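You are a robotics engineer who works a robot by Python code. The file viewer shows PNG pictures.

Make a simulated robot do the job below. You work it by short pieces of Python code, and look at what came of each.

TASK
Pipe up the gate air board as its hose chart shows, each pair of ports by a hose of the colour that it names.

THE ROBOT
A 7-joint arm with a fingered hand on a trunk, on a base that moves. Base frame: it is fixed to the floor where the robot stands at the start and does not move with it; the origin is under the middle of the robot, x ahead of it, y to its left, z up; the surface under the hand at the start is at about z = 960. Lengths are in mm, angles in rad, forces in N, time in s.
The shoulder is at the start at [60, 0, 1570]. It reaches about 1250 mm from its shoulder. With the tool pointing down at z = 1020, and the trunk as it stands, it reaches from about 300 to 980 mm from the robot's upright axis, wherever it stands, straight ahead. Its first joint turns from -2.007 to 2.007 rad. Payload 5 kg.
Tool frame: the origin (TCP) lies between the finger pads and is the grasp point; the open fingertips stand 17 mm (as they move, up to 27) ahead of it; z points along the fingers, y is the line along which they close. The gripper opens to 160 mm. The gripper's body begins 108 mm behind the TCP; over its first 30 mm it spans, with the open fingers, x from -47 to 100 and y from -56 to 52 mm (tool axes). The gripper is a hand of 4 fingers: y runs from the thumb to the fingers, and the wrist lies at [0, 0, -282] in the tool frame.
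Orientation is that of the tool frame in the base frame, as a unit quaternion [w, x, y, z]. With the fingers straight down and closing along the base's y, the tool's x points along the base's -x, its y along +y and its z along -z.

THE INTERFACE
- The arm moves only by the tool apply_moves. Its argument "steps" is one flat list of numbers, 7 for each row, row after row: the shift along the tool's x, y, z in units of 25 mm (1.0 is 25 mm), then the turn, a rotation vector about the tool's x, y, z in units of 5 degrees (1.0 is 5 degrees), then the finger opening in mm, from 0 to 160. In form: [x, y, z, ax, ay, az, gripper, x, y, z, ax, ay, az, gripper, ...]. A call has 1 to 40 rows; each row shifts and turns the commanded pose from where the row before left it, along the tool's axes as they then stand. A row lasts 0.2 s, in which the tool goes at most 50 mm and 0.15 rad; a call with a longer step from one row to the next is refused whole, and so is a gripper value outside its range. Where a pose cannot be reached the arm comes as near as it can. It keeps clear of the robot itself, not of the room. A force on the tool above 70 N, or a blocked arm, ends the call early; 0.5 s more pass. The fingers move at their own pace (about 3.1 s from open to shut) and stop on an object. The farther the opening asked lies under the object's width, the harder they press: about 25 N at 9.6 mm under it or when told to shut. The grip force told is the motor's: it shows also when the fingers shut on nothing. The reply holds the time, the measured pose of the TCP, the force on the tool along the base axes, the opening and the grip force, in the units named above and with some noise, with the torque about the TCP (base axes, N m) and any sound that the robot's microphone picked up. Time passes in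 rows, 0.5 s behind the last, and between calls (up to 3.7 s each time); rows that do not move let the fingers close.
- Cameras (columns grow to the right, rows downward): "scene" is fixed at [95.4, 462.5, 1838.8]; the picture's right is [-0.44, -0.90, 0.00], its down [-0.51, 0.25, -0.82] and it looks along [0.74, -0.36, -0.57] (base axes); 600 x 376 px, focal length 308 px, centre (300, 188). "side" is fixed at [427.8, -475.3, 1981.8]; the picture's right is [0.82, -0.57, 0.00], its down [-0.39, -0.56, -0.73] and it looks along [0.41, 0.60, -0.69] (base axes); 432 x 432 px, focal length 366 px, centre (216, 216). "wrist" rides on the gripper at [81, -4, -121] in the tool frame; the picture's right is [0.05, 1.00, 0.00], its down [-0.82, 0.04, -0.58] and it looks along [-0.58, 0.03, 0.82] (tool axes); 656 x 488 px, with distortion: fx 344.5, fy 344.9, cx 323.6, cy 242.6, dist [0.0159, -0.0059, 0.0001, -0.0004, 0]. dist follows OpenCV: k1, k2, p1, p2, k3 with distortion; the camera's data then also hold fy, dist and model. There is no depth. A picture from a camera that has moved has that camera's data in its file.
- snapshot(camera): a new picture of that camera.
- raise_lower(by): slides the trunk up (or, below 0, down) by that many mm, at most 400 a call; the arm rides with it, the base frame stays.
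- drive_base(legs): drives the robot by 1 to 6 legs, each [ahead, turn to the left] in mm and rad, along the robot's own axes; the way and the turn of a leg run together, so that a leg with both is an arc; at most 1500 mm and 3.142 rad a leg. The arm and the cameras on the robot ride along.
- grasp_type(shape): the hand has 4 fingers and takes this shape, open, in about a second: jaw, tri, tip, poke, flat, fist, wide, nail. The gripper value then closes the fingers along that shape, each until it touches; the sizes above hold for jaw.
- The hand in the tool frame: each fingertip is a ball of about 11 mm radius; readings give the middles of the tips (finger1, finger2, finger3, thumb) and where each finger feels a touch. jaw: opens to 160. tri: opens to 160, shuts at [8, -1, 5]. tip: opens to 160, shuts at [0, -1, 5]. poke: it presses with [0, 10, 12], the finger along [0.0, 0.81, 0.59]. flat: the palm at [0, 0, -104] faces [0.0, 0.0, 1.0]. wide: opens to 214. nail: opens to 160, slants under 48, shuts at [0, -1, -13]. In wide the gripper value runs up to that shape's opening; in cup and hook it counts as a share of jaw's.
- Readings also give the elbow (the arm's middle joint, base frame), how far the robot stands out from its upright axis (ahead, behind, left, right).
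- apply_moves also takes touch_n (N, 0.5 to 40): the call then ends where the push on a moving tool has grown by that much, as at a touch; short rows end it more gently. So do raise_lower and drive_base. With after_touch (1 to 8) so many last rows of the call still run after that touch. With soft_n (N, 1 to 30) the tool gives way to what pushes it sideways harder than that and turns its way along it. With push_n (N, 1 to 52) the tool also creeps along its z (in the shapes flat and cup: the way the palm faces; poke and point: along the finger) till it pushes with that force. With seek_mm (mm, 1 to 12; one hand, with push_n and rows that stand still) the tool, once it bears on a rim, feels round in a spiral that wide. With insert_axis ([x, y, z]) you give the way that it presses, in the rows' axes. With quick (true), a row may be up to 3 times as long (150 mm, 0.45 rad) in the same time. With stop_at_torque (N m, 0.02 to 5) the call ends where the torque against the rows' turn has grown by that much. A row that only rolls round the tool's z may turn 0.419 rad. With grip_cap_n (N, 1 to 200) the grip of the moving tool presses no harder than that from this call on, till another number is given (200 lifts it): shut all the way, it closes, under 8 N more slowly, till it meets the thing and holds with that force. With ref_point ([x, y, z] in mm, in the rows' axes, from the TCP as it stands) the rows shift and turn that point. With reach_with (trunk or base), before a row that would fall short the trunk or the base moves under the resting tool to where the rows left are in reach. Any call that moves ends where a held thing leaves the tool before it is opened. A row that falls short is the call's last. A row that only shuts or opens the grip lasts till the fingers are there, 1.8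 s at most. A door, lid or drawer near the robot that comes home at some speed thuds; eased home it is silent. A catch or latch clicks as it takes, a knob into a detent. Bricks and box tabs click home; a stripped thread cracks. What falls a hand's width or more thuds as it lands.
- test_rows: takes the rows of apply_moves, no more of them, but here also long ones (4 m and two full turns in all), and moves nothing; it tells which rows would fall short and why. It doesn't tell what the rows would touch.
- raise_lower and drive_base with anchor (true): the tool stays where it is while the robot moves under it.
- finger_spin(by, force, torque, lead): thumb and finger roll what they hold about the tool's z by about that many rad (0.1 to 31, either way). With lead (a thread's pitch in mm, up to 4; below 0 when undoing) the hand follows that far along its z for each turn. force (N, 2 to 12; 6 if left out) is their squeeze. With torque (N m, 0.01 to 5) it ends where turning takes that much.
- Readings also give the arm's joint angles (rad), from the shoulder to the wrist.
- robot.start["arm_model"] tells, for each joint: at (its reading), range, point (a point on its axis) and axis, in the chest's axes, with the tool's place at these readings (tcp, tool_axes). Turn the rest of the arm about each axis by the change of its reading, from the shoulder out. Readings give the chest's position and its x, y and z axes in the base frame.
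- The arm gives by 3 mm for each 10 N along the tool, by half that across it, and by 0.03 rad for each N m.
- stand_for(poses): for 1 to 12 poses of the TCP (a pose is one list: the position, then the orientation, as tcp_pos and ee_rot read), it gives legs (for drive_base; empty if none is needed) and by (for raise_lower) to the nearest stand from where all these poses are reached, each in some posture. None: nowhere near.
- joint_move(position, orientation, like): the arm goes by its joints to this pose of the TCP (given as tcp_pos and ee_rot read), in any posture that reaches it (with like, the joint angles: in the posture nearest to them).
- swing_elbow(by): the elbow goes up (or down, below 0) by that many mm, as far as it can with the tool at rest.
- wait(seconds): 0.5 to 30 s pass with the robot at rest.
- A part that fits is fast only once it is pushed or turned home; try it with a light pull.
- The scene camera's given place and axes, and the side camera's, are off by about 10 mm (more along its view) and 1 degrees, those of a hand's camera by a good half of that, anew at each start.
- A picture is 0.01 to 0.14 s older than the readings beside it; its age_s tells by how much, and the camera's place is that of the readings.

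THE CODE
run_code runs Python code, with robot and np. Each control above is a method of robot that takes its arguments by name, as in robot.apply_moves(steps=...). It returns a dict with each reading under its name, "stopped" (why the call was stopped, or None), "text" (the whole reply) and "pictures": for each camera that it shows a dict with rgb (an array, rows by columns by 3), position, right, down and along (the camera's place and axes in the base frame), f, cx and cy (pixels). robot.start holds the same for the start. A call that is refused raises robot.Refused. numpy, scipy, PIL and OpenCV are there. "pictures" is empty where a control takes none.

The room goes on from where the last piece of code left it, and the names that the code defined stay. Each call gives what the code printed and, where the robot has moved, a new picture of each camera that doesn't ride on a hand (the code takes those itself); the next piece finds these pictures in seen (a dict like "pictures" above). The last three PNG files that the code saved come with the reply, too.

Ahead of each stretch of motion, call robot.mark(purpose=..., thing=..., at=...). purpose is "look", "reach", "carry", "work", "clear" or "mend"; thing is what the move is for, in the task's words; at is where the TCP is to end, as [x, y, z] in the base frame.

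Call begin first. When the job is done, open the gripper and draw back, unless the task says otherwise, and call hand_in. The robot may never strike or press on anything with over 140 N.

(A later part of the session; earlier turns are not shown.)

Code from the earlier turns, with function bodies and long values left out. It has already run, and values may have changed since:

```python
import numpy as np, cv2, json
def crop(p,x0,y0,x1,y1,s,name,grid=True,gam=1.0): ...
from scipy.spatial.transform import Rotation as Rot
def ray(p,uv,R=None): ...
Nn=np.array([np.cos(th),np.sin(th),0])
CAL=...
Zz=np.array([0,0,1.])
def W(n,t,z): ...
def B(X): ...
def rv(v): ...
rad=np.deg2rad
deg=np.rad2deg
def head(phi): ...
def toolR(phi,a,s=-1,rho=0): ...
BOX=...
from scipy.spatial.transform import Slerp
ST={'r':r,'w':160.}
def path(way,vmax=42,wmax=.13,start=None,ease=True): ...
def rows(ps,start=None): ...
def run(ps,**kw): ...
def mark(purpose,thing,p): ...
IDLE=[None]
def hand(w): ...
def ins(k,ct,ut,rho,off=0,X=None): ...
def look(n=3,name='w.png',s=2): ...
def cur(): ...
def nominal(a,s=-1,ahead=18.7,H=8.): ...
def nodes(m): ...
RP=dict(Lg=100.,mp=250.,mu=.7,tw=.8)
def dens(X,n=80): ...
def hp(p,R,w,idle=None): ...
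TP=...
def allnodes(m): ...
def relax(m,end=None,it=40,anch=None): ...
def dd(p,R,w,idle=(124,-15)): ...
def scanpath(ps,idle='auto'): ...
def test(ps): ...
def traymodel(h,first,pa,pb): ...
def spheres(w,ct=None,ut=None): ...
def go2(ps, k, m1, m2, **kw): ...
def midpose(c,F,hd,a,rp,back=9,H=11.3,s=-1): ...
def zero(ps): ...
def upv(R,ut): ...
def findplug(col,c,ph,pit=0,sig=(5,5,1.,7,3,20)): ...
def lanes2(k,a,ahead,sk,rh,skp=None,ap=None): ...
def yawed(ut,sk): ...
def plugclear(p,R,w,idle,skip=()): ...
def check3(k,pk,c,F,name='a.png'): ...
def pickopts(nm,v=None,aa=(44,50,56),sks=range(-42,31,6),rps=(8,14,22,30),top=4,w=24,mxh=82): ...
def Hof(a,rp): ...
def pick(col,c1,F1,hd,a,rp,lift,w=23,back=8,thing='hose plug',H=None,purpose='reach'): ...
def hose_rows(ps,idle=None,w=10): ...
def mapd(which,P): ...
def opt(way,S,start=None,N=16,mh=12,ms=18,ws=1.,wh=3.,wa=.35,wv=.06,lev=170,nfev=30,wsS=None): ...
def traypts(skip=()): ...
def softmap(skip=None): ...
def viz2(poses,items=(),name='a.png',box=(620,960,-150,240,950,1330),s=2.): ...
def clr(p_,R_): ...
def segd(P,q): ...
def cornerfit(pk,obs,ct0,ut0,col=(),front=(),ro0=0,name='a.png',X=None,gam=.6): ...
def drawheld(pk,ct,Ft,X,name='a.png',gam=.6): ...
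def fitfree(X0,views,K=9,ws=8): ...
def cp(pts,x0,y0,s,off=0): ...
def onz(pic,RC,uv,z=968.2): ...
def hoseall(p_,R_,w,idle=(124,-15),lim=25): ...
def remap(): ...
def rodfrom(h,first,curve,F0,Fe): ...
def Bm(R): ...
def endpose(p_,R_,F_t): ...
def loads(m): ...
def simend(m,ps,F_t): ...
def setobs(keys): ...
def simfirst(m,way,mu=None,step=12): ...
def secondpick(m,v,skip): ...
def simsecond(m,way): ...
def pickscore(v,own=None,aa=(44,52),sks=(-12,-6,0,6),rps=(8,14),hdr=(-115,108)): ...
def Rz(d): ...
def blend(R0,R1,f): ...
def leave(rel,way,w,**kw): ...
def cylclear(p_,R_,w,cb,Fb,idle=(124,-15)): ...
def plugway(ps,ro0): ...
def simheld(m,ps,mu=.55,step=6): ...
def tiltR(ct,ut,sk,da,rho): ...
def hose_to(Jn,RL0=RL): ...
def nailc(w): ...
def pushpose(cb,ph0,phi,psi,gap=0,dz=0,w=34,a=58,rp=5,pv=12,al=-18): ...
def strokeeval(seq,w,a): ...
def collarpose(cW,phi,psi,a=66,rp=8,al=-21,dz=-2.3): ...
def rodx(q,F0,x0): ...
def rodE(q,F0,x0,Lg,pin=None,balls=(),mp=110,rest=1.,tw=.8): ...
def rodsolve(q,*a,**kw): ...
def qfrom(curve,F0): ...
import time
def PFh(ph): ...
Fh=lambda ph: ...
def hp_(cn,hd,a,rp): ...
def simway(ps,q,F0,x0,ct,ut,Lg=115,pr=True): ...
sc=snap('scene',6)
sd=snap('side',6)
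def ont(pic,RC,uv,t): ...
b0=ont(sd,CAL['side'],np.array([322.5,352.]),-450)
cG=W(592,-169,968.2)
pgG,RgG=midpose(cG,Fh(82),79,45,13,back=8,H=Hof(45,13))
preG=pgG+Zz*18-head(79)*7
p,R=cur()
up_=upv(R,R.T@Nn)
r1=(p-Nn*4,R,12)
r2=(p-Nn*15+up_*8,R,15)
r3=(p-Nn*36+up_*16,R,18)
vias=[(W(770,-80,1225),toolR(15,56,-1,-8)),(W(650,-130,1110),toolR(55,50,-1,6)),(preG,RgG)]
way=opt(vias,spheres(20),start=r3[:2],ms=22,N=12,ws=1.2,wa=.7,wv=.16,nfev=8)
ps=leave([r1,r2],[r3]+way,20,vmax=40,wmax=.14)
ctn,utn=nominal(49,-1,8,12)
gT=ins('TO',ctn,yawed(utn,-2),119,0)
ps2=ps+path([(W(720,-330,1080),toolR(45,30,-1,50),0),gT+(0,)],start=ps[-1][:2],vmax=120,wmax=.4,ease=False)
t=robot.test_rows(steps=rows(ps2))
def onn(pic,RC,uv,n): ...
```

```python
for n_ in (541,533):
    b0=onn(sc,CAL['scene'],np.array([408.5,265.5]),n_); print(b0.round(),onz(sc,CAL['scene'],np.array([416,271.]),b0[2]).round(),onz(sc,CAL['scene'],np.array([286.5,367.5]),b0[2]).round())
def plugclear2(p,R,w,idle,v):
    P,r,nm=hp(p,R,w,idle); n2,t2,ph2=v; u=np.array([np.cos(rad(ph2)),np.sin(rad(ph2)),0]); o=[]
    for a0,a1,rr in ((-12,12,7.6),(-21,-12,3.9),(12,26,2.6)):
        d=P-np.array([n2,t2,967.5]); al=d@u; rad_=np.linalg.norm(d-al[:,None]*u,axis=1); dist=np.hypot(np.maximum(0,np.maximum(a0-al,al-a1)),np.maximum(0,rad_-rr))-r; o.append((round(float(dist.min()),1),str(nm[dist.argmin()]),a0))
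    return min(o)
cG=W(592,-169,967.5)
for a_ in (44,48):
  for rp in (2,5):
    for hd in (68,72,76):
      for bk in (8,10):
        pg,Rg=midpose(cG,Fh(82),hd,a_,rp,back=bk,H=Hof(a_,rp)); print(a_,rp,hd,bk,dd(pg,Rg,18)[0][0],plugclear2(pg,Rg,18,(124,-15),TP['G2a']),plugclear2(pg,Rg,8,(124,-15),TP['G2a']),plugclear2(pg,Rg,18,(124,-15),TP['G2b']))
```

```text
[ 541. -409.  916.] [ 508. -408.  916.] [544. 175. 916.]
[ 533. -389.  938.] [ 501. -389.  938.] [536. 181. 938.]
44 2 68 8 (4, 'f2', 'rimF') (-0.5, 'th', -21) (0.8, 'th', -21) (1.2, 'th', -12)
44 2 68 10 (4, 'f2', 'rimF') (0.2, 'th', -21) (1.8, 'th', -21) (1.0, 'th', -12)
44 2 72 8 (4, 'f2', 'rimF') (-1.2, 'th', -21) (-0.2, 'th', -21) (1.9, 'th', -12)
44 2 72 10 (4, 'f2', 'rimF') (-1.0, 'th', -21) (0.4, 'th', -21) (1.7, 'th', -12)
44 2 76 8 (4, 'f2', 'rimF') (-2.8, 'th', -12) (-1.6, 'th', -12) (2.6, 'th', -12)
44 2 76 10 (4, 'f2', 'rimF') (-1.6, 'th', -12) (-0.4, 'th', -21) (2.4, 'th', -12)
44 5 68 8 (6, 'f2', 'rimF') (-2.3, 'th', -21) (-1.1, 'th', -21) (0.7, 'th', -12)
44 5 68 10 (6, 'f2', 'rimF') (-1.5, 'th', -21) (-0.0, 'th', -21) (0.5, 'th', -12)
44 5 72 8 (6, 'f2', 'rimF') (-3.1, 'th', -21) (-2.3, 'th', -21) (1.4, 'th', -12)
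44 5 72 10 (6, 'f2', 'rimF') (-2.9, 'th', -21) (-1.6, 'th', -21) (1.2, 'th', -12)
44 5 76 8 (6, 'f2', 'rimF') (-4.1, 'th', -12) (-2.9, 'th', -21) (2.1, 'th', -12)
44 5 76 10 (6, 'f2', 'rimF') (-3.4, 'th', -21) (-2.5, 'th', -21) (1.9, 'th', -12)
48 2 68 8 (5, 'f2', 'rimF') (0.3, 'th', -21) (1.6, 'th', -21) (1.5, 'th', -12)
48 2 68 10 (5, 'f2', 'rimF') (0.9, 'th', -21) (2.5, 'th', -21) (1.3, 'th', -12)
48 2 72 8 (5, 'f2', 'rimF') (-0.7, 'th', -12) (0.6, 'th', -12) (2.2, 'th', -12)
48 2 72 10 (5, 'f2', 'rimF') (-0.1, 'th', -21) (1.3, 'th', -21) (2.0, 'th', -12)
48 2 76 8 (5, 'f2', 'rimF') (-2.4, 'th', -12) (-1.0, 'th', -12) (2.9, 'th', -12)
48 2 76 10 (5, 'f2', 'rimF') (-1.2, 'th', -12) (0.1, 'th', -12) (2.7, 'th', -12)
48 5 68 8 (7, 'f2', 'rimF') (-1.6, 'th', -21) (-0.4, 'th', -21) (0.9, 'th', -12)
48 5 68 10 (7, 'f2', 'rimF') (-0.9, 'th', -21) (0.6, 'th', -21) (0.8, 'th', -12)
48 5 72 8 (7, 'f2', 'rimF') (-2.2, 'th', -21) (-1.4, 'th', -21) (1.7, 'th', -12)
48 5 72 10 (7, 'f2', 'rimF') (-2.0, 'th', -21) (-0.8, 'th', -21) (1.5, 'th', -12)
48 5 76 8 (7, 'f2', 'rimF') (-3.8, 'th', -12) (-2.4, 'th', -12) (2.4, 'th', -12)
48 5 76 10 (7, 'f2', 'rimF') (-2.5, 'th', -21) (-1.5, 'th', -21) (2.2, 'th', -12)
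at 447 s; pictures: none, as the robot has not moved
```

```python
BOX['drawers']=(501,541,-410,185,100,935.)
pgG,RgG=midpose(cG,Fh(82),70.5,47,2,back=9,H=Hof(47,2)); preG=pgG+Zz*18-head(70)*7
p,R=cur(); up_=upv(R,R.T@Nn)
r1=(p-Nn*4,R,12); r2=(p-Nn*15+up_*8,R,15); r3=(p-Nn*36+up_*14,R,18)
vias=[(W(770,-85,1200),toolR(12,57,-1,-10)),(W(650,-135,1085),toolR(50,51,-1,0)),(preG,RgG)]
way=opt(vias,spheres(20),start=r3[:2],ms=22,N=12,ws=1.2,wa=.7,wv=.16,nfev=8)
ps=leave([r1,r2],[r3]+way,18,vmax=40,wmax=.14)
hose_rows(ps,(124,-15),18); sp=scanpath(ps[3:]); print(sp)
if test(ps) and sp[0][0]>8:
    r=go2(ps,4,('clear','red hose plug in MAIN VALVE A'),('reach','green hose plug',pgG))
    c1,F1,ph1=findplug('G',W(592,-169,967.8),82,sig=(5,5,.7,7,2,15)); print(B(c1).round(1),ph1)
```

```text
opt 2051 -> 1529 it 5
[ 893.  -70. 1229.] hd -27 pit 56 {'BT': (24, 'th'), 'DY': (17, 'f1'), 'XL': (19, 'f2'), 'AL': (8, 'nails')} (1, 'nails', 'plugA')
[ 882.  -68. 1236.] hd -27 pit 56 {'DY': (18, 'f1'), 'AL': (14, 'nails')} (7, 'nails', 'plugA')
[ 866.  -67. 1240.] hd -27 pit 56 {'DY': (19, 'f3'), 'AL': (24, 'nails')} (22, 'f3', 'plugDO')
[ 843.  -75. 1221.] hd -20 pit 58 {'DY': (21, 'f3')} (43, 'nails', 'plugA')
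[ 818.  -87. 1193.] hd -8 pit 60 {} (62, 'th', 'plugB')
[ 793.  -98. 1165.] hd 3 pit 61 {} (84, 'th', 'plugY')
[ 766. -109. 1138.] hd 15 pit 61 {} (99, 'f2', 'tray')
[ 739. -119. 1112.] hd 27 pit 60 {} (99, 'f2', 'tray')
[ 712. -130. 1086.] hd 38 pit 59 {} (99, 'f2', 'tray')
[ 683. -140. 1061.] hd 48 pit 57 {} (78, 'f1', 'rimF')
[ 654. -151. 1037.] hd 57 pit 54 {} (53, 'f1', 'rimF')
[ 625. -162. 1013.] hd 64 pit 51 {} (47, 'f1', 'rimF')
[ 601. -171.  995.] hd 70 pit 48 {} (33, 'f2', 'rimF')
[ 589. -176.  986.] hd 73 pit 47 {} (21, 'f2', 'rimF')
[(21, 'f2', 'rimF', 10), (21, 'f3', 'DY', 0), (28, 'nails', 'AL', 0), (30, 'th', 'BT', 1), (43, 'nails', 'plugA', 0), (44, 'cam', 'tray', 10)]
14 rows [(-2, 'nails', 'plugA', 0), (6, 'nails', 'AL', 0), (14, 'f3', 'plugDO', 1), (14, 'th', 'plugB', 0), (17, 'f1', 'DY', 0), (21, 'f2', 'rimF', 13)] 
  every row is in reach
fingertips at the last pose, as now bent (base frame): [[492.0, -51.0, 980.0], [606.0, -38.0, 994.0], [498.0, -7.0, 1021.0], [634.0, -42.0, 995.0]]
t 448.3 stop None ntz [ 848.7  -75.4 1220.9] F [-1.1 -0.2 -0.2] M [-0.02, 0.01, 0.0] w 17.8 gf 0.2 q [-0.12, 0.572, 0.133, 1.833, -0.901, 0.305, -1.037]
    fingertips: [[30.2, 125.7, -15.0], [0.3, 19.8, -11.7], [-29.9, 124.8, -14.6], [0.1, -22.4, -13.0]] | joints allow a turn about the tool's z of: [5.76, -2.269]
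t 451.4 stop None ntz [ 588.3 -174.9  986.7] F [-0.9  0.3 -0.3] M [-0.01, 0.03, 0.04] w 17.8 gf 0.1 q [1.246, 1.518, 1.131, 1.934, -0.862, 0.752, -2.836]
    fingertips: [[30.2, 125.7, -15.0], [0.3, 19.8, -11.7], [-29.9, 124.8, -14.6], [0.1, -22.4, -13.0]] | joints allow a turn about the tool's z of: [6.283, -0.349]
plug [ 591.3 -169.2  967.2] phi,pitch,roll [81.  -0.2 -0.6] score 0.72 n 137 med 0.14 sd [0.  0.4 0.1 0.1 0.2 0.4]
fine plug [ 591.6 -168.2  966.9] phi,pitch,roll [81.  -0.  -0.4] n 140 med 0.15 sd [0.  0.5 0.1 0.1 0.1 0.3]
[ 591.6 -168.2  966.9] 80.97512303702109
at 451 s; pictures: scene, side, w.png, a.png
```

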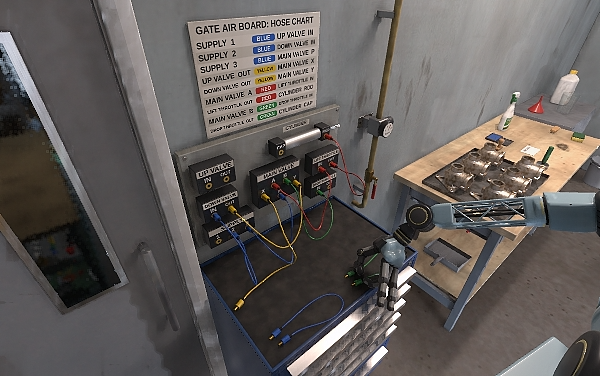

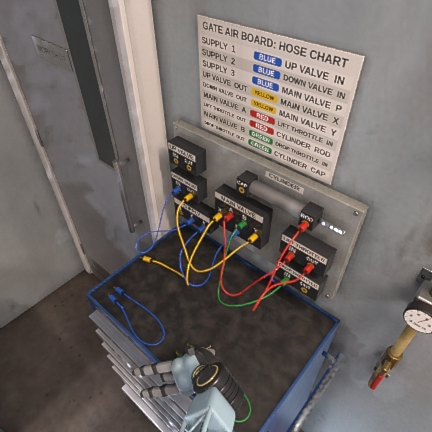

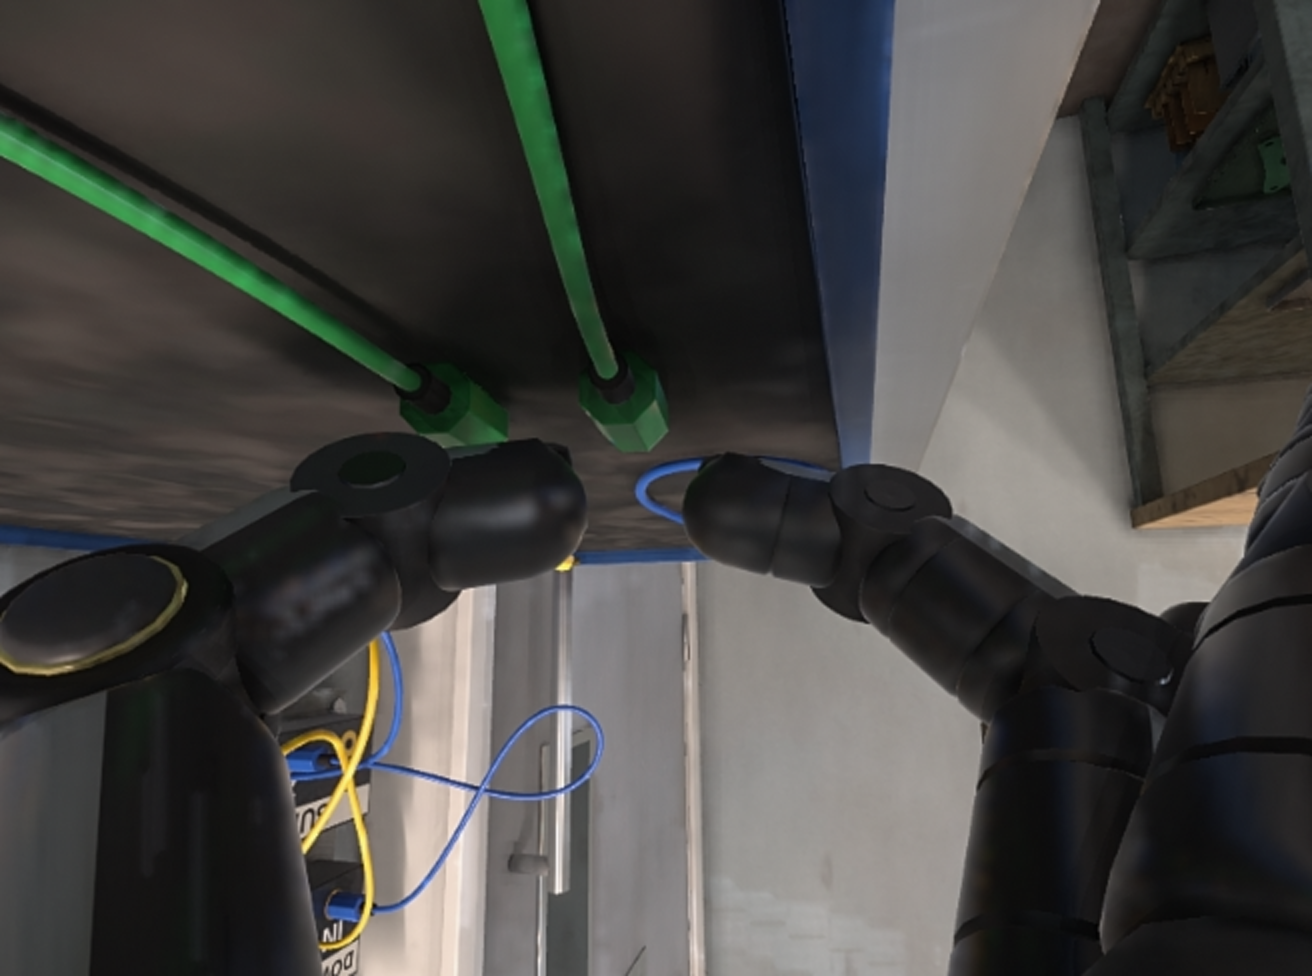

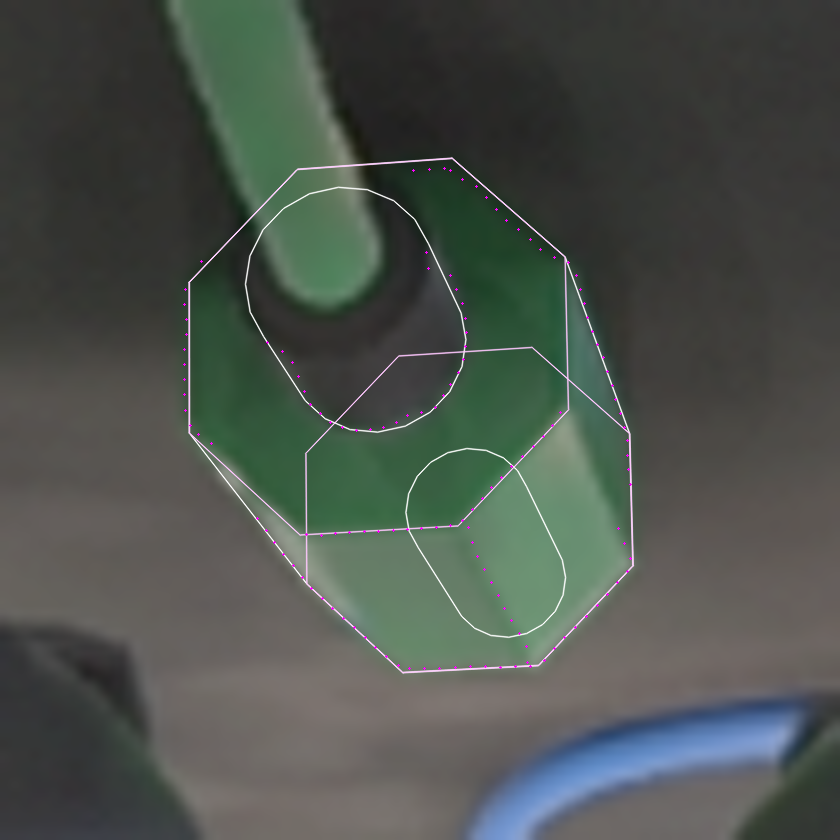

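```python
pg,Rg=midpose(c1,F1,70,47,2,back=9,H=Hof(47,2)); print(plugclear2(pg,Rg,18,(124,-15),TP['G2a']),dd(pg,Rg,18))
ct,ut=pick('G',c1,F1,70,47,2,Zz*16+head(-70)*2,w=18,back=9,thing='green hose plug')
```

```text
(-0.5, 'th', -21) ([(4, 'f2', 'rimF'), (25, 'cam', 'tray')], [(127, 'th', 'BT'), (140, 'wrist', 'LR')])
[(3, 'f1', 'drawers', 7), (4, 'f2', 'rimF', 5), (25, 'cam', 'tray', 5), (125, 'th', 'BT', 10), (137, 'wrist', 'LR', 10)]
t 454.7 stop None ntz [ 592.9 -172.1  984.8] F [0.4 0.1 0.5] M [0.02, 0.01, -0.01] w 7.4 gf 7.4 q [1.234, 1.508, 1.122, 1.946, -0.871, 0.717, -2.81]
    fingertips: [[29.7, 99.1, 2.4], [0.1, 13.7, -12.4], [-29.9, 104.9, 0.9], [-0.1, -18.2, -13.9]] | touch: [-, [2.4, 5.5, -2.6], -, [4.2, -8.8, -2.7]] | joints allow a turn about the tool's z of: [6.283, -0.349]
(110, 0.16, -4, 11, array([ 0.8, -1. ,  2.1]), np.float64(47.4), np.float64(1.8))
(108, 0.16, 8, 0, array([ 0.8, -1. ,  2.2]), np.float64(47.4), np.float64(1.8))
(109, 0.17, 2, 11, array([ 0.8, -1. ,  2.2]), np.float64(47.4), np.float64(1.9))
(97, 0.14, -4, 0, array([ 0.8, -1. ,  2.1]), np.float64(47.3), np.float64(1.8))
fine plug [ 594.6 -170.2  982.4] phi,pitch,roll [71.6  0.5  3. ] n 109 med 0.2 sd [0.1 0.3 0.1 0.2 0.1 0.5]
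a 47.4 skew 1.9 ahead 9.8 below 11.8
at 455 s; pictures: scene, side, w.png, a.png
```

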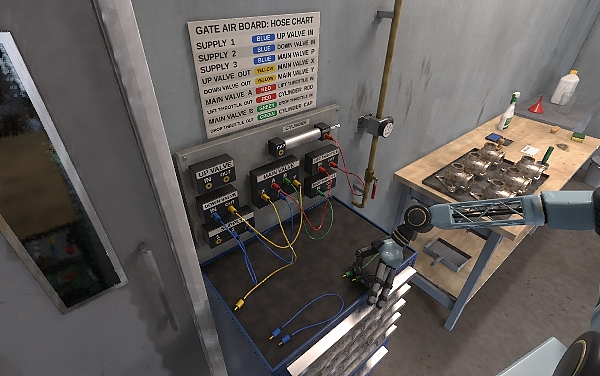

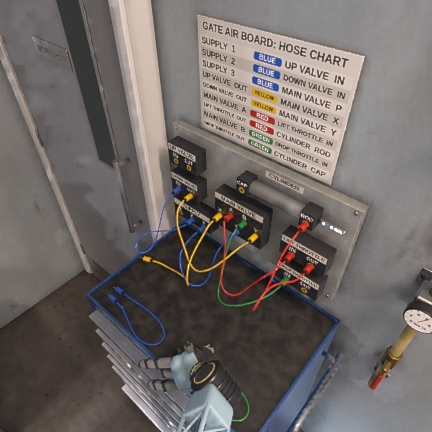

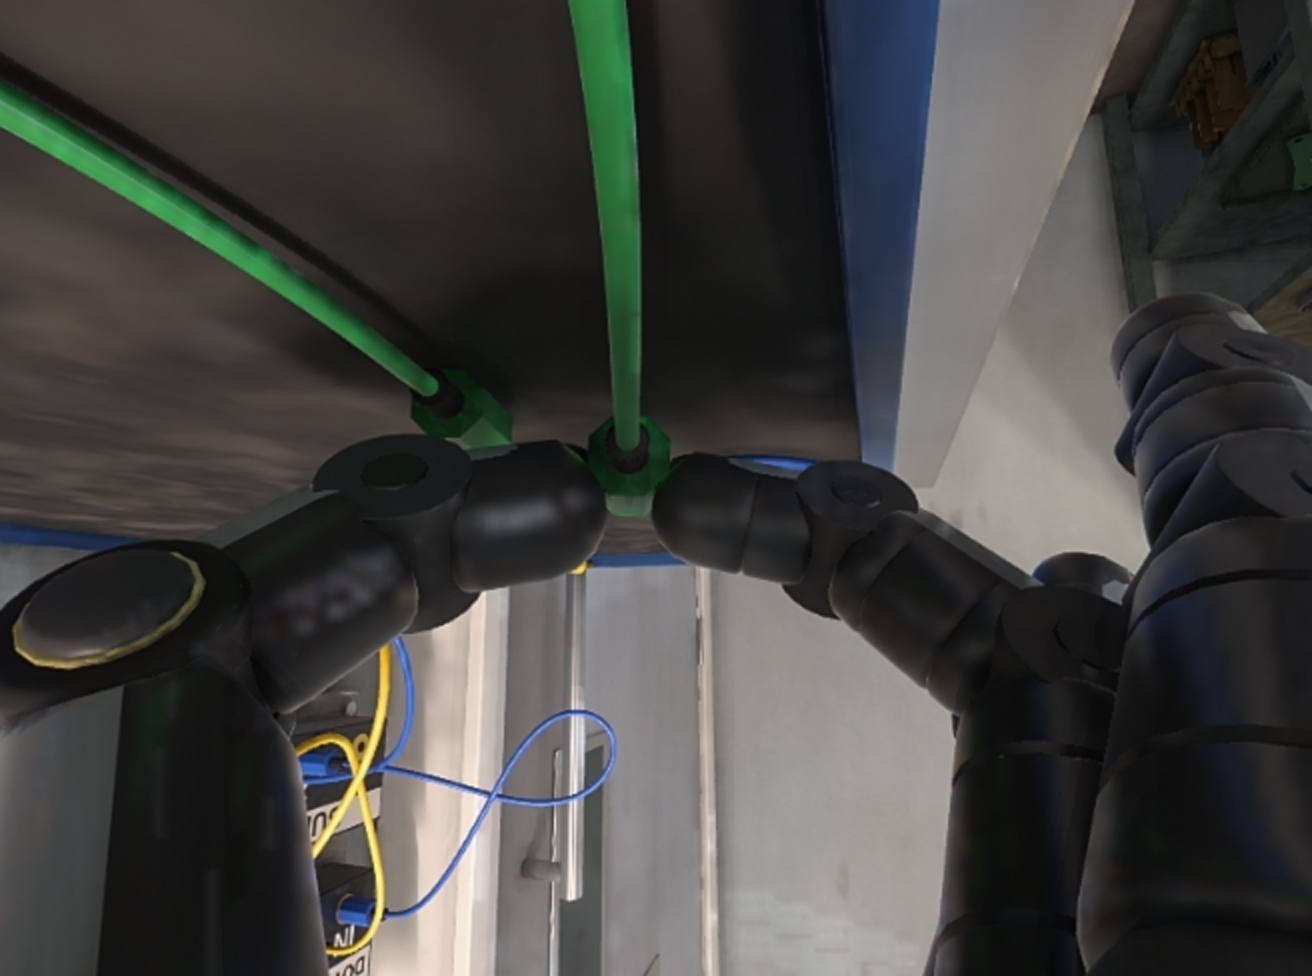

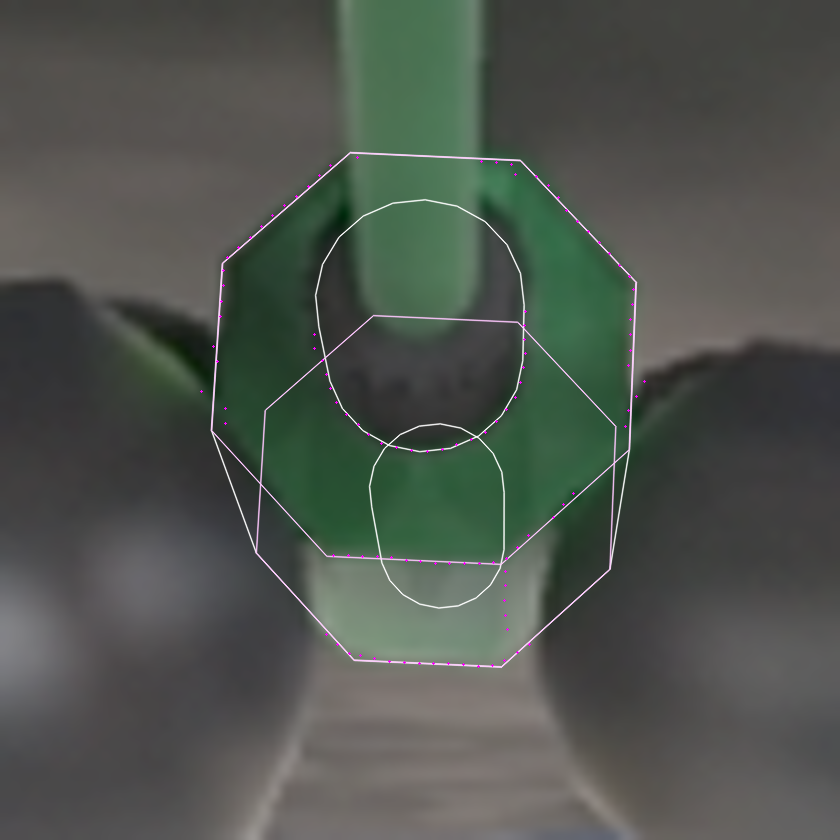

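```python
import copy
def dragfree(m,joints,step=8,it=6,rep=3,log=None):
    m=copy.deepcopy(m)
    for j1 in joints:
        j0=nodes(m)[1]; j1=np.array(j1,float); n=int(np.linalg.norm(j1-j0)/step)+1
        for s in np.linspace(0,1,n+1)[1:]:
            an=allnodes(m); j=j0+(j1-j0)*s
            for _ in range(rep):
                m['R'][0]=m['R'][1]@m['Q'][0].T; m['x0']=j-m['R'][0][:,0]*20; relax(m,None,it,an)
        if log is not None: log.append(nodes(m))
    for _ in range(8):
        an=allnodes(m); m['R'][0]=m['R'][1]@m['Q'][0].T; m['x0']=j1-m['R'][0][:,0]*20; relax(m,None,10,an)
    e=nodes(m)[-1]; return m,(round(e[0]),round(e[1]),round(e[2]),round(deg(np.arctan2(m['R'][-1][1,0],m['R'][-1][0,0]))))
setobs(None)
mG=traymodel('G2','b',(592,-169,82),(631,-174,82)); print(nodes(mG)[::3].round())
JT=(893,-343,1103); t0=time.time()
for nm,wy in dict(direct=[(590,-190,990),(700,-290,1070),(830,-343,1103),JT],right=[(590,-190,990),(640,-340,1060),(800,-360,1100),JT],left=[(590,-190,990),(720,-190,1060),(800,-320,1100),JT]).items():
  for Lg,mu in ((95,.8),(115,.8),(115,.5)):
    RP.update(Lg=Lg,mu=mu); m_,e=dragfree(mG,wy); print(nm,Lg,mu,e,nodes(m_)[[5,9,13,17,21]].round().tolist(),round(time.time()-t0))
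RP.update(Lg=95,mu=.8)
```

```text
[[ 592. -169.  968.]
 [ 584. -224.  966.]
 [ 576. -277.  963.]
 [ 570. -330.  962.]
 [ 580. -383.  962.]
 [ 625. -400.  962.]
 [ 648. -353.  962.]
 [ 642. -300.  962.]
 [ 632. -247.  963.]
 [ 631. -194.  967.]]
direct 95 0.8 (630, -178, 968, 122) [[850.0, -355.0, 1047.0], [802.0, -377.0, 999.0], [745.0, -403.0, 966.0], [693.0, -364.0, 961.0], [679.0, -294.0, 962.0]] 2
direct 115 0.8 (633, -179, 968, 120) [[846.0, -358.0, 1051.0], [797.0, -383.0, 1005.0], [741.0, -408.0, 969.0], [691.0, -367.0, 961.0], [679.0, -297.0, 963.0]] 3
direct 115 0.5 (636, -184, 968, 127) [[842.0, -363.0, 1057.0], [791.0, -393.0, 1017.0], [737.0, -417.0, 977.0], [701.0, -366.0, 959.0], [693.0, -296.0, 964.0]] 4
right 95 0.8 (630, -180, 968, 117) [[850.0, -355.0, 1047.0], [802.0, -377.0, 998.0], [746.0, -404.0, 965.0], [691.0, -368.0, 962.0], [674.0, -299.0, 962.0]] 6
right 115 0.8 (632, -186, 968, 120) [[848.0, -359.0, 1050.0], [801.0, -384.0, 1002.0], [746.0, -412.0, 967.0], [694.0, -373.0, 961.0], [680.0, -303.0, 963.0]] 7
right 115 0.5 (633, -207, 968, 130) [[846.0, -369.0, 1056.0], [799.0, -404.0, 1014.0], [748.0, -434.0, 976.0], [706.0, -388.0, 959.0], [694.0, -317.0, 964.0]] 9
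left 95 0.8 (629, -173, 968, 127) [[851.0, -355.0, 1046.0], [803.0, -377.0, 998.0], [745.0, -400.0, 965.0], [697.0, -356.0, 961.0], [685.0, -285.0, 962.0]] 11
left 115 0.8 (632, -171, 968, 124) [[845.0, -357.0, 1052.0], [795.0, -381.0, 1007.0], [738.0, -403.0, 971.0], [693.0, -357.0, 960.0], [684.0, -286.0, 964.0]] 13
left 115 0.5 (636, -168, 968, 126) [[842.0, -358.0, 1056.0], [789.0, -383.0, 1014.0], [733.0, -404.0, 975.0], [697.0, -352.0, 959.0], [691.0, -281.0, 964.0]] 14
at 455 s; pictures: none, as the robot has not moved
```

```python
softmap('G2b'); TPs=dict(TP)
for a_ in (47,):
    for sk in (2,-1): lanes2('TO',a_,10,sk,range(114,126,2))
goal=ins('TO',ct,yawed(ut,0),119,40); print(B(goal[0]).round())
p,R=cur(); sl=Slerp([0,1],Rot.from_matrix([R,goal[1]])); print(deg(Rot.from_matrix(R.T@goal[1]).magnitude()))
def via(cn,f): R_=sl(f).as_matrix(); return W(*cn)-R_@ct,R_
vias=[via((610,-215,1030),.12),via((680,-320,1075),.55),via((780,-355,1095),.92),goal]
S=spheres(10,ct,ut)
way=opt(vias,S,ms=20,mh=16,N=14,ws=1.2,wa=.7,wv=.14,nfev=10)
ps=zero(path([(a_,b_,0) for a_,b_ in way],vmax=36,wmax=.13))
hose_rows(ps); test(ps)
for hd in (100,108,116,124):
    pg,Rg=midpose(W(631,-179,967.5),Fh(120),hd,50,2,back=8,H=Hof(50,2))
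    ps2=ps[1::3]+[ps[-1]]+path([via((700,-330,1080),.6)+(0,),(pg,Rg,0)],start=ps[-1][:2],vmax=120,wmax=.4,ease=False)
    print(hd,dd(pg,Rg,20),robot.test_rows(steps=rows(ps2))['text'][:300])
```

```text
TO a 47 ah 10 sk 2 None 114:7/31/29 116:10/27/27 118:14/23/21 120:17/17/15 122:11/11/9 124:5/5/3(wrist-rimR)
TO a 47 ah 10 sk -1 None 114:5/30/27[7 f1-LR] 116:7/28/26 118:10/23/20 120:14/17/14 122:11/11/9 124:6/6/3(wrist-rimR)
[ 874. -346. 1102.]
128.9732755294267
opt 2524 -> 848 it 9
[ 599. -176.  988.] hd 72 pit 45 {} (24, 'f1', 'drawers')
[ 609. -185.  994.] hd 73 pit 41 {} (20, 'f1', 'rimF')
[ 622. -197. 1002.] hd 74 pit 36 {} (20, 'f1', 'rimF')
[ 634. -209. 1009.] hd 74 pit 31 {} (18, 'cam', 'rimF')
[ 646. -221. 1016.] hd 74 pit 26 {} (16, 'cam', 'rimF')
[ 659. -232. 1023.] hd 73 pit 21 {} (16, 'cam', 'rimF')
[ 671. -244. 1029.] hd 72 pit 16 {} (15, 'cam', 'tray')
[ 683. -255. 1035.] hd 71 pit 12 {} (13, 'cam', 'tray')
[ 696. -266. 1041.] hd 69 pit 7 {} (12, 'cam', 'tray')
[ 709. -277. 1047.] hd 68 pit 3 {} (13, 'cam', 'tray')
[ 722. -288. 1052.] hd 66 pit -1 {} (16, 'cam', 'tray')
[ 736. -298. 1058.] hd 64 pit -5 {} (18, 'body', 'rimR')
[ 751. -307. 1063.] hd 61 pit -8 {'LR': (17, 'f3')} (16, 'body', 'rimR')
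[ 767. -315. 1067.] hd 59 pit -11 {} (15, 'body', 'rimR')
[ 785. -323. 1073.] hd 56 pit -13 {'LR': (18, 'f1')} (17, 'body', 'rimR')
[ 804. -330. 1078.] hd 53 pit -15 {'LR': (24, 'f1')} (18, 'body', 'rimR')
[ 825. -335. 1085.] hd 50 pit -17 {} (18, 'body', 'rimR')
[ 847. -340. 1093.] hd 47 pit -19 {} (19, 'body', 'rimR')
[ 865. -344. 1099.] hd 45 pit -20 {'LR': (20, 'f1')} (21, 'wrist', 'rimR')
[ 874. -346. 1102.] hd 44 pit -21 {'LR': (22, 'f1')} (20, 'wrist', 'rimR')
20 rows [(12, 'cam', 'tray', 8), (15, 'body', 'rimR', 13), (16, 'cam', 'rimF', 4), (17, 'f3', 'LR', 12), (24, 'f1', 'drawers', 0), (51, 'nails', 'BT', 18)] 
  every row is in reach
fingertips at the last pose, as now bent (base frame): [[917.0, -159.0, 1200.0], [925.0, -142.0, 1109.0], [969.0, -187.0, 1185.0], [921.0, -129.0, 1081.0]]
100 ([(-2, 'f1', 'rimF'), (7, 'f1', 'tray')], [(18, 'wrist', 'LR'), (63, 'th', 'BT')]) would fall short: row 15 (row 15: the arm would meet the robot's body; short by 22.0 mm and 0.175 rad; another posture of the arm reaches the last pose; with reach_with the robot looks for a place from which the rows are in reach)
fingertips at the last pose, as now bent (base frame): [[571.0, -83.0
108 ([(-6, 'f1', 'rimF'), (2, 'f1', 'tray')], [(-1, 'wrist', 'LR'), (60, 'th', 'BT')]) would fall short: row 14, 15 (row 14: the arm would meet the robot's body; short by 17.0 mm and 0.14 rad; another posture of the arm reaches the last pose; with reach_with the robot looks for a place from which the rows are in reach)
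fingertips at the last pose, as now bent (base frame): [[580.0, -9
116 ([(-11, 'f1', 'rimF'), (-2, 'f1', 'tray')], [(-18, 'wrist', 'LR'), (59, 'th', 'BT')]) would fall short: row 14, 15 (row 14: the arm would meet the robot's body; short by 39.0 mm and 0.349 rad; another posture of the arm reaches the last pose; with reach_with the robot looks for a place from which the rows are in reach)
fingertips at the last pose, as now bent (base frame): [[591.0, -
124 ([(-15, 'f1', 'rimF'), (-6, 'f1', 'tray')], [(-29, 'wrist', 'LR'), (47, 'body', 'BT')]) would fall short: row 13, 14, 15 (row 13: the arm would meet the robot's body; short by 12.0 mm and 0.122 rad; another posture of the arm reaches the last pose; with reach_with the robot looks for a place from which the rows are in reach)
fingertips at the last pose, as now bent (base frame): [[603.
at 455 s; pictures: scene, side
```

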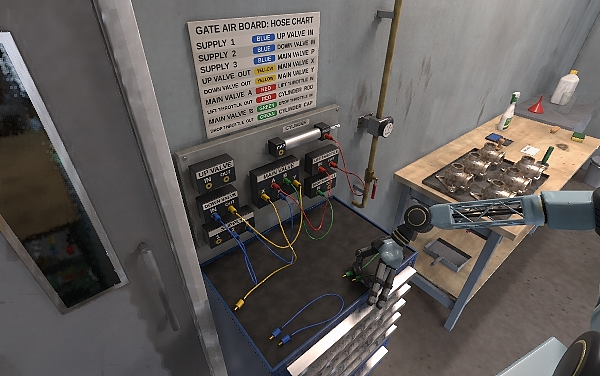

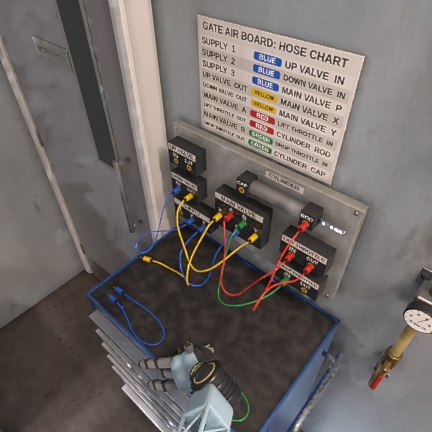

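```python
print(ST['r']['elbow'], B(np.array(ST['r']['elbow'])).round(), ST['r']['text'][-900:])
for hd in (85,90,95,100,108):
  for a_,rp in ((50,5),(58,5)):
    pg,Rg=midpose(W(631,-179,967.5),Fh(120),hd,a_,rp,back=6,H=Hof(a_,rp))
    ps2=ps[1::3]+[ps[-1]]+path([(W(700,-330,1080),toolR(70,25,-1,55),0),(pg,Rg,0)],start=ps[-1][:2],vmax=80,wmax=.25,ease=False)
    t1=robot.test_rows(steps=rows(ps2))['text'].split('\n')[0][:110]
    t2=robot.test_rows(steps=rows(path([(pg,Rg,0)],vmax=30,wmax=.1,ease=False)))['text'].split('\n')[0][:110]
    print(hd,a_,dd(pg,Rg,24)[0][0],dd(pg,Rg,24)[1][0],'|',t1,'|',t2)
```

```text
[259.0, -465.1, 1389.1] [ 141. -513. 1389.] time: 454.7
tcp_pos: [616.8, -26.2, 984.8]
ee_rot: [0.263, -0.614, 0.698, 0.257]
ft_force: [0.4, 0.2, 0.5]
wrist_torque: [0.02, 0.01, -0.01]
width: 7.4
grasp_force: 7.4
shape: nail
fingertips: [[29.7, 99.1, 2.4], [0.1, 13.7, -12.4], [-29.9, 104.9, 0.9], [-0.1, -18.2, -13.9]]
touch: [-, [2.4, 5.5, -2.6], -, [4.2, -8.8, -2.7]]
joint angles: [1.234, 1.508, 1.122, 1.946, -0.871, 0.717, -2.81]
elbow: [259.0, -465.1, 1389.1]
joints allow a turn about the tool's z of: [6.283, -0.349]
trunk travel left (down, up): [-733.0, 257.0]
robot x, y, heading: [-3.7, -0.8, 0.003]
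stands out: [701.0, 310.0, 350.0, 549.0]
chest position: [-0.3, -1.2, 1378.0]
chest axes: [[1.0, 0.0, -0.0001], [0.0, 1.0, 0.0002], [0.0001, -0.0002, 1.0]]
85 50 (10, 'f1', 'rimF') (48, 'wrist', 'LR') | every row is in reach | every row is in reach
85 58 (15, 'f1', 'rimF') (29, 'wrist', 'LR') | every row is in reach | every row is in reach
90 50 (8, 'f1', 'rimF') (35, 'wrist', 'LR') | every row is in reach | every row is in reach
90 58 (13, 'f1', 'rimF') (16, 'wrist', 'LR') | every row is in reach | every row is in reach
95 50 (6, 'f1', 'rimF') (22, 'wrist', 'LR') | every row is in reach | every row is in reach
95 58 (11, 'f1', 'rimF') (3, 'wrist', 'LR') | every row is in reach | every row is in reach
100 50 (3, 'f1', 'rimF') (9, 'wrist', 'LR') | would fall short: row 19 (row 19: the arm would meet the robot's body; short by 4.0 mm and 0.017 rad; another  | every row is in reach
100 58 (8, 'f1', 'rimF') (-10, 'wrist', 'LR') | every row is in reach | every row is in reach
108 50 (-1, 'f1', 'rimF') (-10, 'wrist', 'LR') | would fall short: row 18, 19 (row 18: the arm would meet the robot's body; short by 11.0 mm and 0.07 rad; anot | would fall short: row 6, 7 (row 6: the arm would meet the robot's body; short by 3.0 mm and 0.052 rad; another
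108 58 (4, 'f1', 'rimF') (-31, 'wrist', 'LR') | would fall short: row 19 (row 19: the arm would meet the robot's body; short by 20.0 mm and 0.14 rad; another  | would fall short: row 8 (row 8: the arm would meet the robot's body; short by 3.0 mm and 0.052 rad; another po
at 455 s; pictures: scene, side
```

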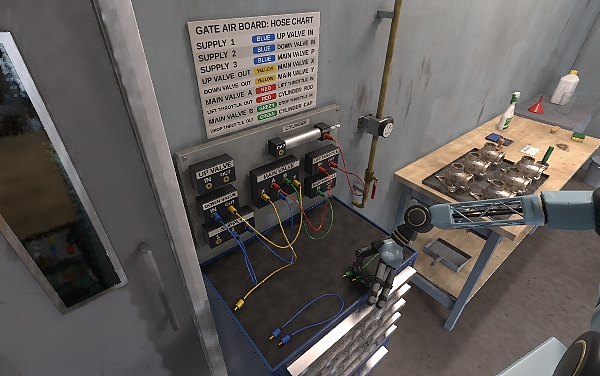

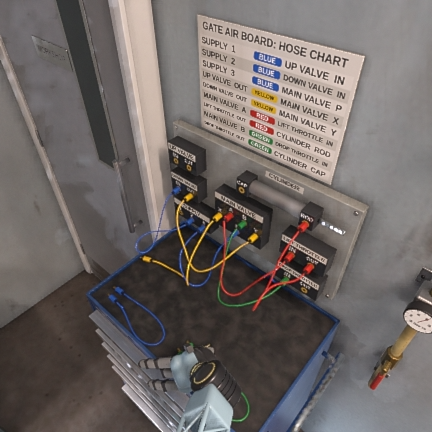

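```python
def via2(cn,f,k=0): R_=sl(f).as_matrix(); return W(*cn)-R_@ct,R_
vias=[via2((606,-225,1035),.06),via2((645,-320,1085),.38),via2((715,-365,1100),.75),via2((800,-360,1102),.97),goal]
way=opt(vias,S,ms=22,mh=30,wh=.6,N=14,ws=1.5,wa=.7,wv=.08,nfev=8)
ps=zero(path([(a_,b_,0) for a_,b_ in way],vmax=36,wmax=.135))
RP.update(Lg=110,mu=.8); log=[]; m_,e=dragfree(mG,[(590,-190,983)]+[B(p_+R_@(ct-ut*21)) for p_,R_,_ in ps]+[JT],log=log); RP.update(Lg=95); print(e)
for (p_,R_,_),Xn in zip(ps,log[1:]):
    Xd=dens(Xn[1:],200)[8:]; P,r_,nm=hp(p_,R_,10,None); d=(np.linalg.norm(P[:,None]-Xd[None],axis=2)-r_[:,None]).min(1)-2
    print(B(p_).round(),'own',round(d.min()),nm[d.argmin()],(Bm(R_).T@(Xn[3]-Xn[1])).round(),dd(p_,R_,10,None)[0][0],dd(p_,R_,10,None)[1][0],Xn[-1].round())
test(ps)
```

```text
opt 2321 -> 542 it 7
(632, -181, 968, 120)
[ 598. -177.  990.] own 22 th [ 31.  -6. -17.] (27, 'f1', 'drawers') (121, 'th', 'BT') [ 631. -174.  968.]
[ 606. -188. 1001.] own 24 th [ 32.  -3. -17.] (28, 'f1', 'rimF') (116, 'body', 'LR') [ 631. -174.  968.]
[ 616. -203. 1014.] own 25 th [ 32.   0. -15.] (28, 'cam', 'rimF') (107, 'body', 'LR') [ 631. -174.  968.]
[ 627. -217. 1026.] own 25 f2 [ 33.   2. -13.] (28, 'cam', 'rimF') (106, 'body', 'LR') [ 631. -174.  968.]
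[ 638. -231. 1038.] own 25 f2 [ 34.   3. -12.] (29, 'cam', 'rimF') (108, 'body', 'LR') [ 631. -175.  968.]
[ 650. -245. 1050.] own 25 f2 [ 34.   3. -11.] (29, 'cam', 'tray') (107, 'th', 'BT') [ 631. -175.  968.]
[ 663. -259. 1062.] own 25 f2 [ 34.   2. -10.] (28, 'cam', 'tray') (104, 'th', 'BT') [ 631. -176.  968.]
[ 676. -273. 1072.] own 25 th [35. -0. -9.] (27, 'cam', 'tray') (94, 'f3', 'LR') [ 631. -176.  968.]
[ 691. -287. 1082.] own 25 th [35. -2. -9.] (28, 'cam', 'tray') (73, 'f3', 'LR') [ 631. -177.  968.]
[ 707. -300. 1091.] own 24 th [ 34.  -5. -10.] (30, 'cam', 'tray') (47, 'f3', 'LR') [ 631. -178.  968.]
[ 724. -312. 1099.] own 23 th [ 33.  -7. -11.] (32, 'body', 'rimR') (25, 'f3', 'LR') [ 631. -178.  968.]
[ 743. -322. 1105.] own 22 th [ 32. -10. -13.] (30, 'body', 'rimR') (23, 'f3', 'LR') [ 631. -179.  968.]
[ 764. -331. 1108.] own 22 th [ 30. -11. -16.] (28, 'body', 'rimR') (26, 'f1', 'LR') [ 630. -179.  968.]
[ 786. -337. 1110.] own 21 th [ 28. -11. -19.] (29, 'body', 'rimR') (20, 'f1', 'LR') [ 630. -180.  968.]
[ 808. -341. 1109.] own 20 th [ 26. -11. -22.] (31, 'body', 'rimR') (40, 'f1', 'LR') [ 630. -180.  968.]
[ 830. -343. 1108.] own 6 cam [ 23. -11. -26.] (30, 'body', 'rimR') (36, 'f1', 'LR') [ 631. -180.  968.]
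[ 851. -345. 1105.] own 7 cam [ 17. -12. -29.] (26, 'body', 'rimR') (25, 'f1', 'LR') [ 631. -180.  968.]
[ 866. -345. 1103.] own -7 body [  9. -14. -32.] (23, 'wrist', 'rimR') (21, 'f1', 'LR') [ 632. -180.  968.]
[ 874. -346. 1102.] own -11 body [  5. -16. -32.] (20, 'wrist', 'rimR') (22, 'f1', 'LR') [ 632. -180.  968.]
19 rows [(20, 'f1', 'LR', 13), (20, 'wrist', 'rimR', 18), (27, 'cam', 'tray', 7), (27, 'f1', 'drawers', 0), (28, 'f2', 'rimF', 0), (51, 'nails', 'BT', 18)] 
  would fall short: row 11 (row 11: the arm would meet the robot's body; short by 10.0 mm and 0.052 rad; another posture of the arm reaches the last pose; with reach_with the robot looks for a place from which the rows are in reach)
fingertips at the last pose, as now bent (base frame): [[918.0, -158.0, 1200.0], [926.0, -142.0, 1109.0], [969.0, -187.0, 1185.0], [921.0, -129.0, 1082.0]]
at 455 s; pictures: scene, side
```

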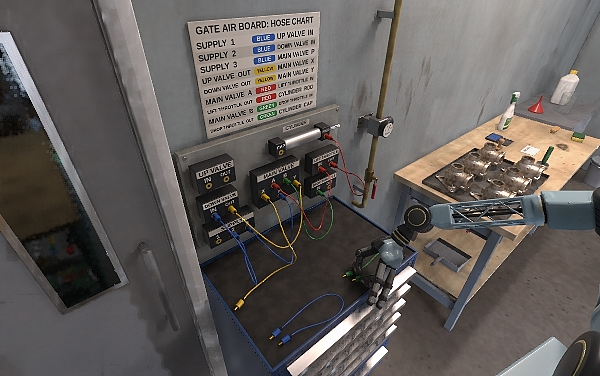

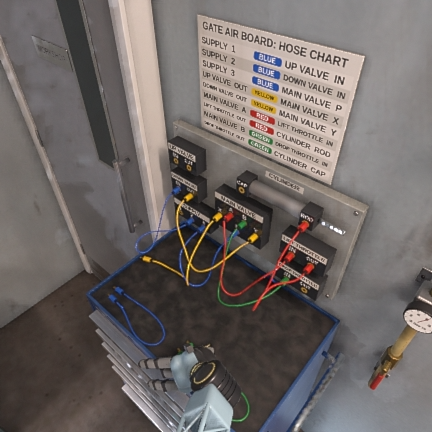

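```python
base=[(a_,b_) for a_,b_ in way]
for yaw in (6,10,14):
    N_=len(base); wy=[]
    for i,(p_,R_) in enumerate(base):
        f=(i+1)/N_; Rn=rv(-Zz*rad(yaw)*np.sin(np.pi*f))@R_; wy.append((p_+R_@ct-Rn@ct+Zz*5*np.sin(np.pi*f),Rn,0))
    ps=zero(path(wy,vmax=36,wmax=.135)); print(yaw)
    if test(ps): break
hose_rows(ps)
```

```text
6
19 rows [(14, 'f1', 'LR', 13), (20, 'wrist', 'rimR', 18), (27, 'f1', 'drawers', 0), (27, 'wrist', 'tray', 18), (28, 'f1', 'rimF', 1), (51, 'nails', 'BT', 18)] 
  every row is in reach
fingertips at the last pose, as now bent (base frame): [[918.0, -158.0, 1200.0], [926.0, -142.0, 1109.0], [969.0, -187.0, 1185.0], [921.0, -129.0, 1081.0]]
[ 598. -177.  990.] hd 73 pit 45 {} (27, 'f1', 'drawers')
[ 606. -188. 1002.] hd 75 pit 40 {} (28, 'f1', 'rimF')
[ 616. -202. 1015.] hd 76 pit 34 {} (29, 'cam', 'rimF')
[ 626. -216. 1028.] hd 77 pit 28 {} (28, 'cam', 'rimF')
[ 637. -230. 1041.] hd 77 pit 22 {} (28, 'cam', 'rimF')
[ 649. -244. 1053.] hd 76 pit 16 {} (29, 'cam', 'rimF')
[ 661. -258. 1064.] hd 76 pit 10 {} (31, 'cam', 'rimF')
[ 674. -271. 1075.] hd 75 pit 4 {} (32, 'cam', 'tray')
[ 688. -285. 1086.] hd 73 pit -2 {} (33, 'cam', 'tray')
[ 704. -298. 1095.] hd 72 pit -8 {} (34, 'cam', 'tray')
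[ 721. -310. 1103.] hd 69 pit -13 {} (38, 'body', 'rimR')
[ 741. -321. 1109.] hd 67 pit -18 {'LR': (19, 'f3')} (35, 'body', 'rimR')
[ 762. -330. 1112.] hd 63 pit -21 {'LR': (23, 'f1')} (33, 'body', 'rimR')
[ 784. -336. 1113.] hd 60 pit -22 {'LR': (14, 'f1')} (33, 'body', 'rimR')
[ 807. -340. 1112.] hd 56 pit -23 {} (34, 'body', 'rimR')
[ 829. -343. 1110.] hd 52 pit -23 {} (32, 'body', 'rimR')
[ 850. -345. 1107.] hd 48 pit -22 {} (27, 'wrist', 'rimR')
[ 866. -345. 1104.] hd 45 pit -21 {'LR': (21, 'f1')} (22, 'wrist', 'rimR')
[ 874. -346. 1102.] hd 44 pit -21 {'LR': (22, 'f1')} (20, 'wrist', 'rimR')
at 455 s; pictures: scene, side
```

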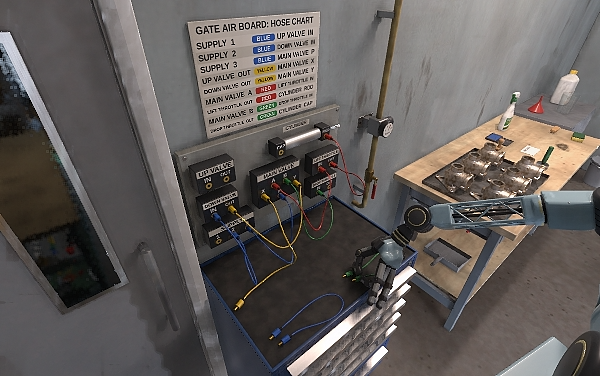

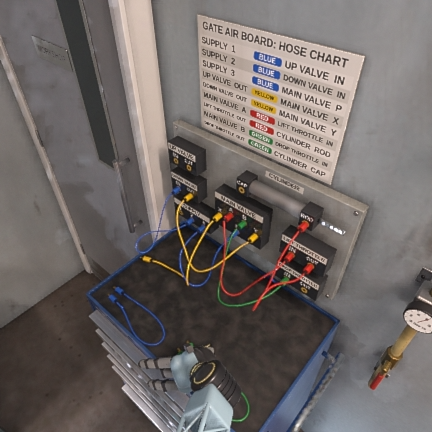

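```python
for z_ in (750,850,950): print(z_,[onz(sc,CAL['scene'],np.array(uv,float),z_).round().tolist() for uv in ((395,175),(515,243))])
print([ (B(p_-R_[:,2]*282)).round().tolist() for p_,R_,_ in ps[6::2]])
IDLE[0]=None; H=hand(10); print(H['wrist'].round(), H['cam'].round())
q=np.array(ST['r']['joint_angles']) if 'joint_angles' in ST['r'] else None; print([k for k in ST['r']])
```

```text
750 [[1096.0, -1136.0, 750.0], [353.0, -1087.0, 750.0]]
850 [[1014.0, -992.0, 850.0], [339.0, -948.0, 850.0]]
950 [[932.0, -849.0, 950.0], [326.0, -808.0, 950.0]]
[[592.0, -527.0, 1112.0], [607.0, -555.0, 1074.0], [625.0, -567.0, 1038.0], [643.0, -566.0, 1013.0], [660.0, -555.0, 1002.0], [675.0, -538.0, 1001.0], [683.0, -527.0, 1002.0]]
[[   0.    0. -165.   36.]
 [   0.    0. -173.   36.]
 [   0.    0. -181.   36.]
 [   0.    0. -189.   36.]
 [   0.    0. -197.   36.]
 [   0.    0. -205.   36.]
 [   0.    0. -235.   48.]
 [   0.    0. -243.   49.]
 [   0.    0. -251.   51.]
 [   0.    0. -258.   52.]
 [   0.    0. -266.   53.]
 [   0.    0. -274.   55.]
 [   0.    0. -282.   56.]] [[  92.   -4. -136.   19.]
 [  50.    0. -132.    7.]
 [  58.    0. -132.    7.]
 [  65.    0. -132.    7.]
 [  72.    0. -132.    7.]
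 [  80.    0. -132.    7.]
 [  45.    0. -168.    4.]
 [  52.    0. -167.    4.]
 [  59.    0. -166.    4.]
 [  66.    0. -165.    4.]
 [  74.    0. -163.    4.]
 [  81.    0. -162.    4.]
 [  88.    0. -161.    4.]
 [  95.    0. -160.    4.]]
['stopped', 'text', 'time', 'tcp_pos', 'ee_rot', 'ft_force', 'wrist_torque', 'width', 'grasp_force', 'shape', 'fingertips', 'touch', 'joint angles', 'elbow', "joints allow a turn about the tool's z of", 'trunk travel left (down, up)', 'robot x, y, heading', 'stands out', 'chest position', 'chest axes', 'pictures']
at 455 s; pictures: none, as the robot has not moved
```

```python
mark('carry','green hose plug to DROP THROTTLE OUT',ps[-1][0]); r=run(ps,grip_cap_n=17)
pk=look(8); p,R=pk['tcp']; X,ct2,ut2=check3('TO',pk,p+R@ct,R@ST['Ft'])
```

```text
t 459.0 stop None ntz [ 874.6 -342.6 1101.5] F [0.4 0.2 1.8] M [0.02, 0.04, 0.04] w 5.5 gf 7.8 q [0.908, 1.834, 1.131, 0.967, 0.707, 1.227, -1.972]
    fingertips: [[29.5, 94.7, 3.6], [0.1, 13.7, -12.4], [-29.7, 94.0, 3.3], [-0.3, -16.8, -12.7]] | touch: [-, [3.6, 6.6, -1.0], -, [2.3, -10.1, -2.0]] | joints allow a turn about the tool's z of: [5.061, 0.0]
no rings
ring hidden 6
fine plug [ 874.  -340.6 1100.4] phi,pitch,roll [ -2.2   1.8 121.2] n 98 med 0.24 sd [0.3 0.1 0.1 0.2 0.2 0.4]
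in hand: a 48.9 skew 2.9 ahead 8.6 below 12.1
pin tip - port (n,t,z) [-26.7   1.7  -1.4] yaw,pitch -2.2 1.8
at 459 s; pictures: scene, side, w.png, a.png
```

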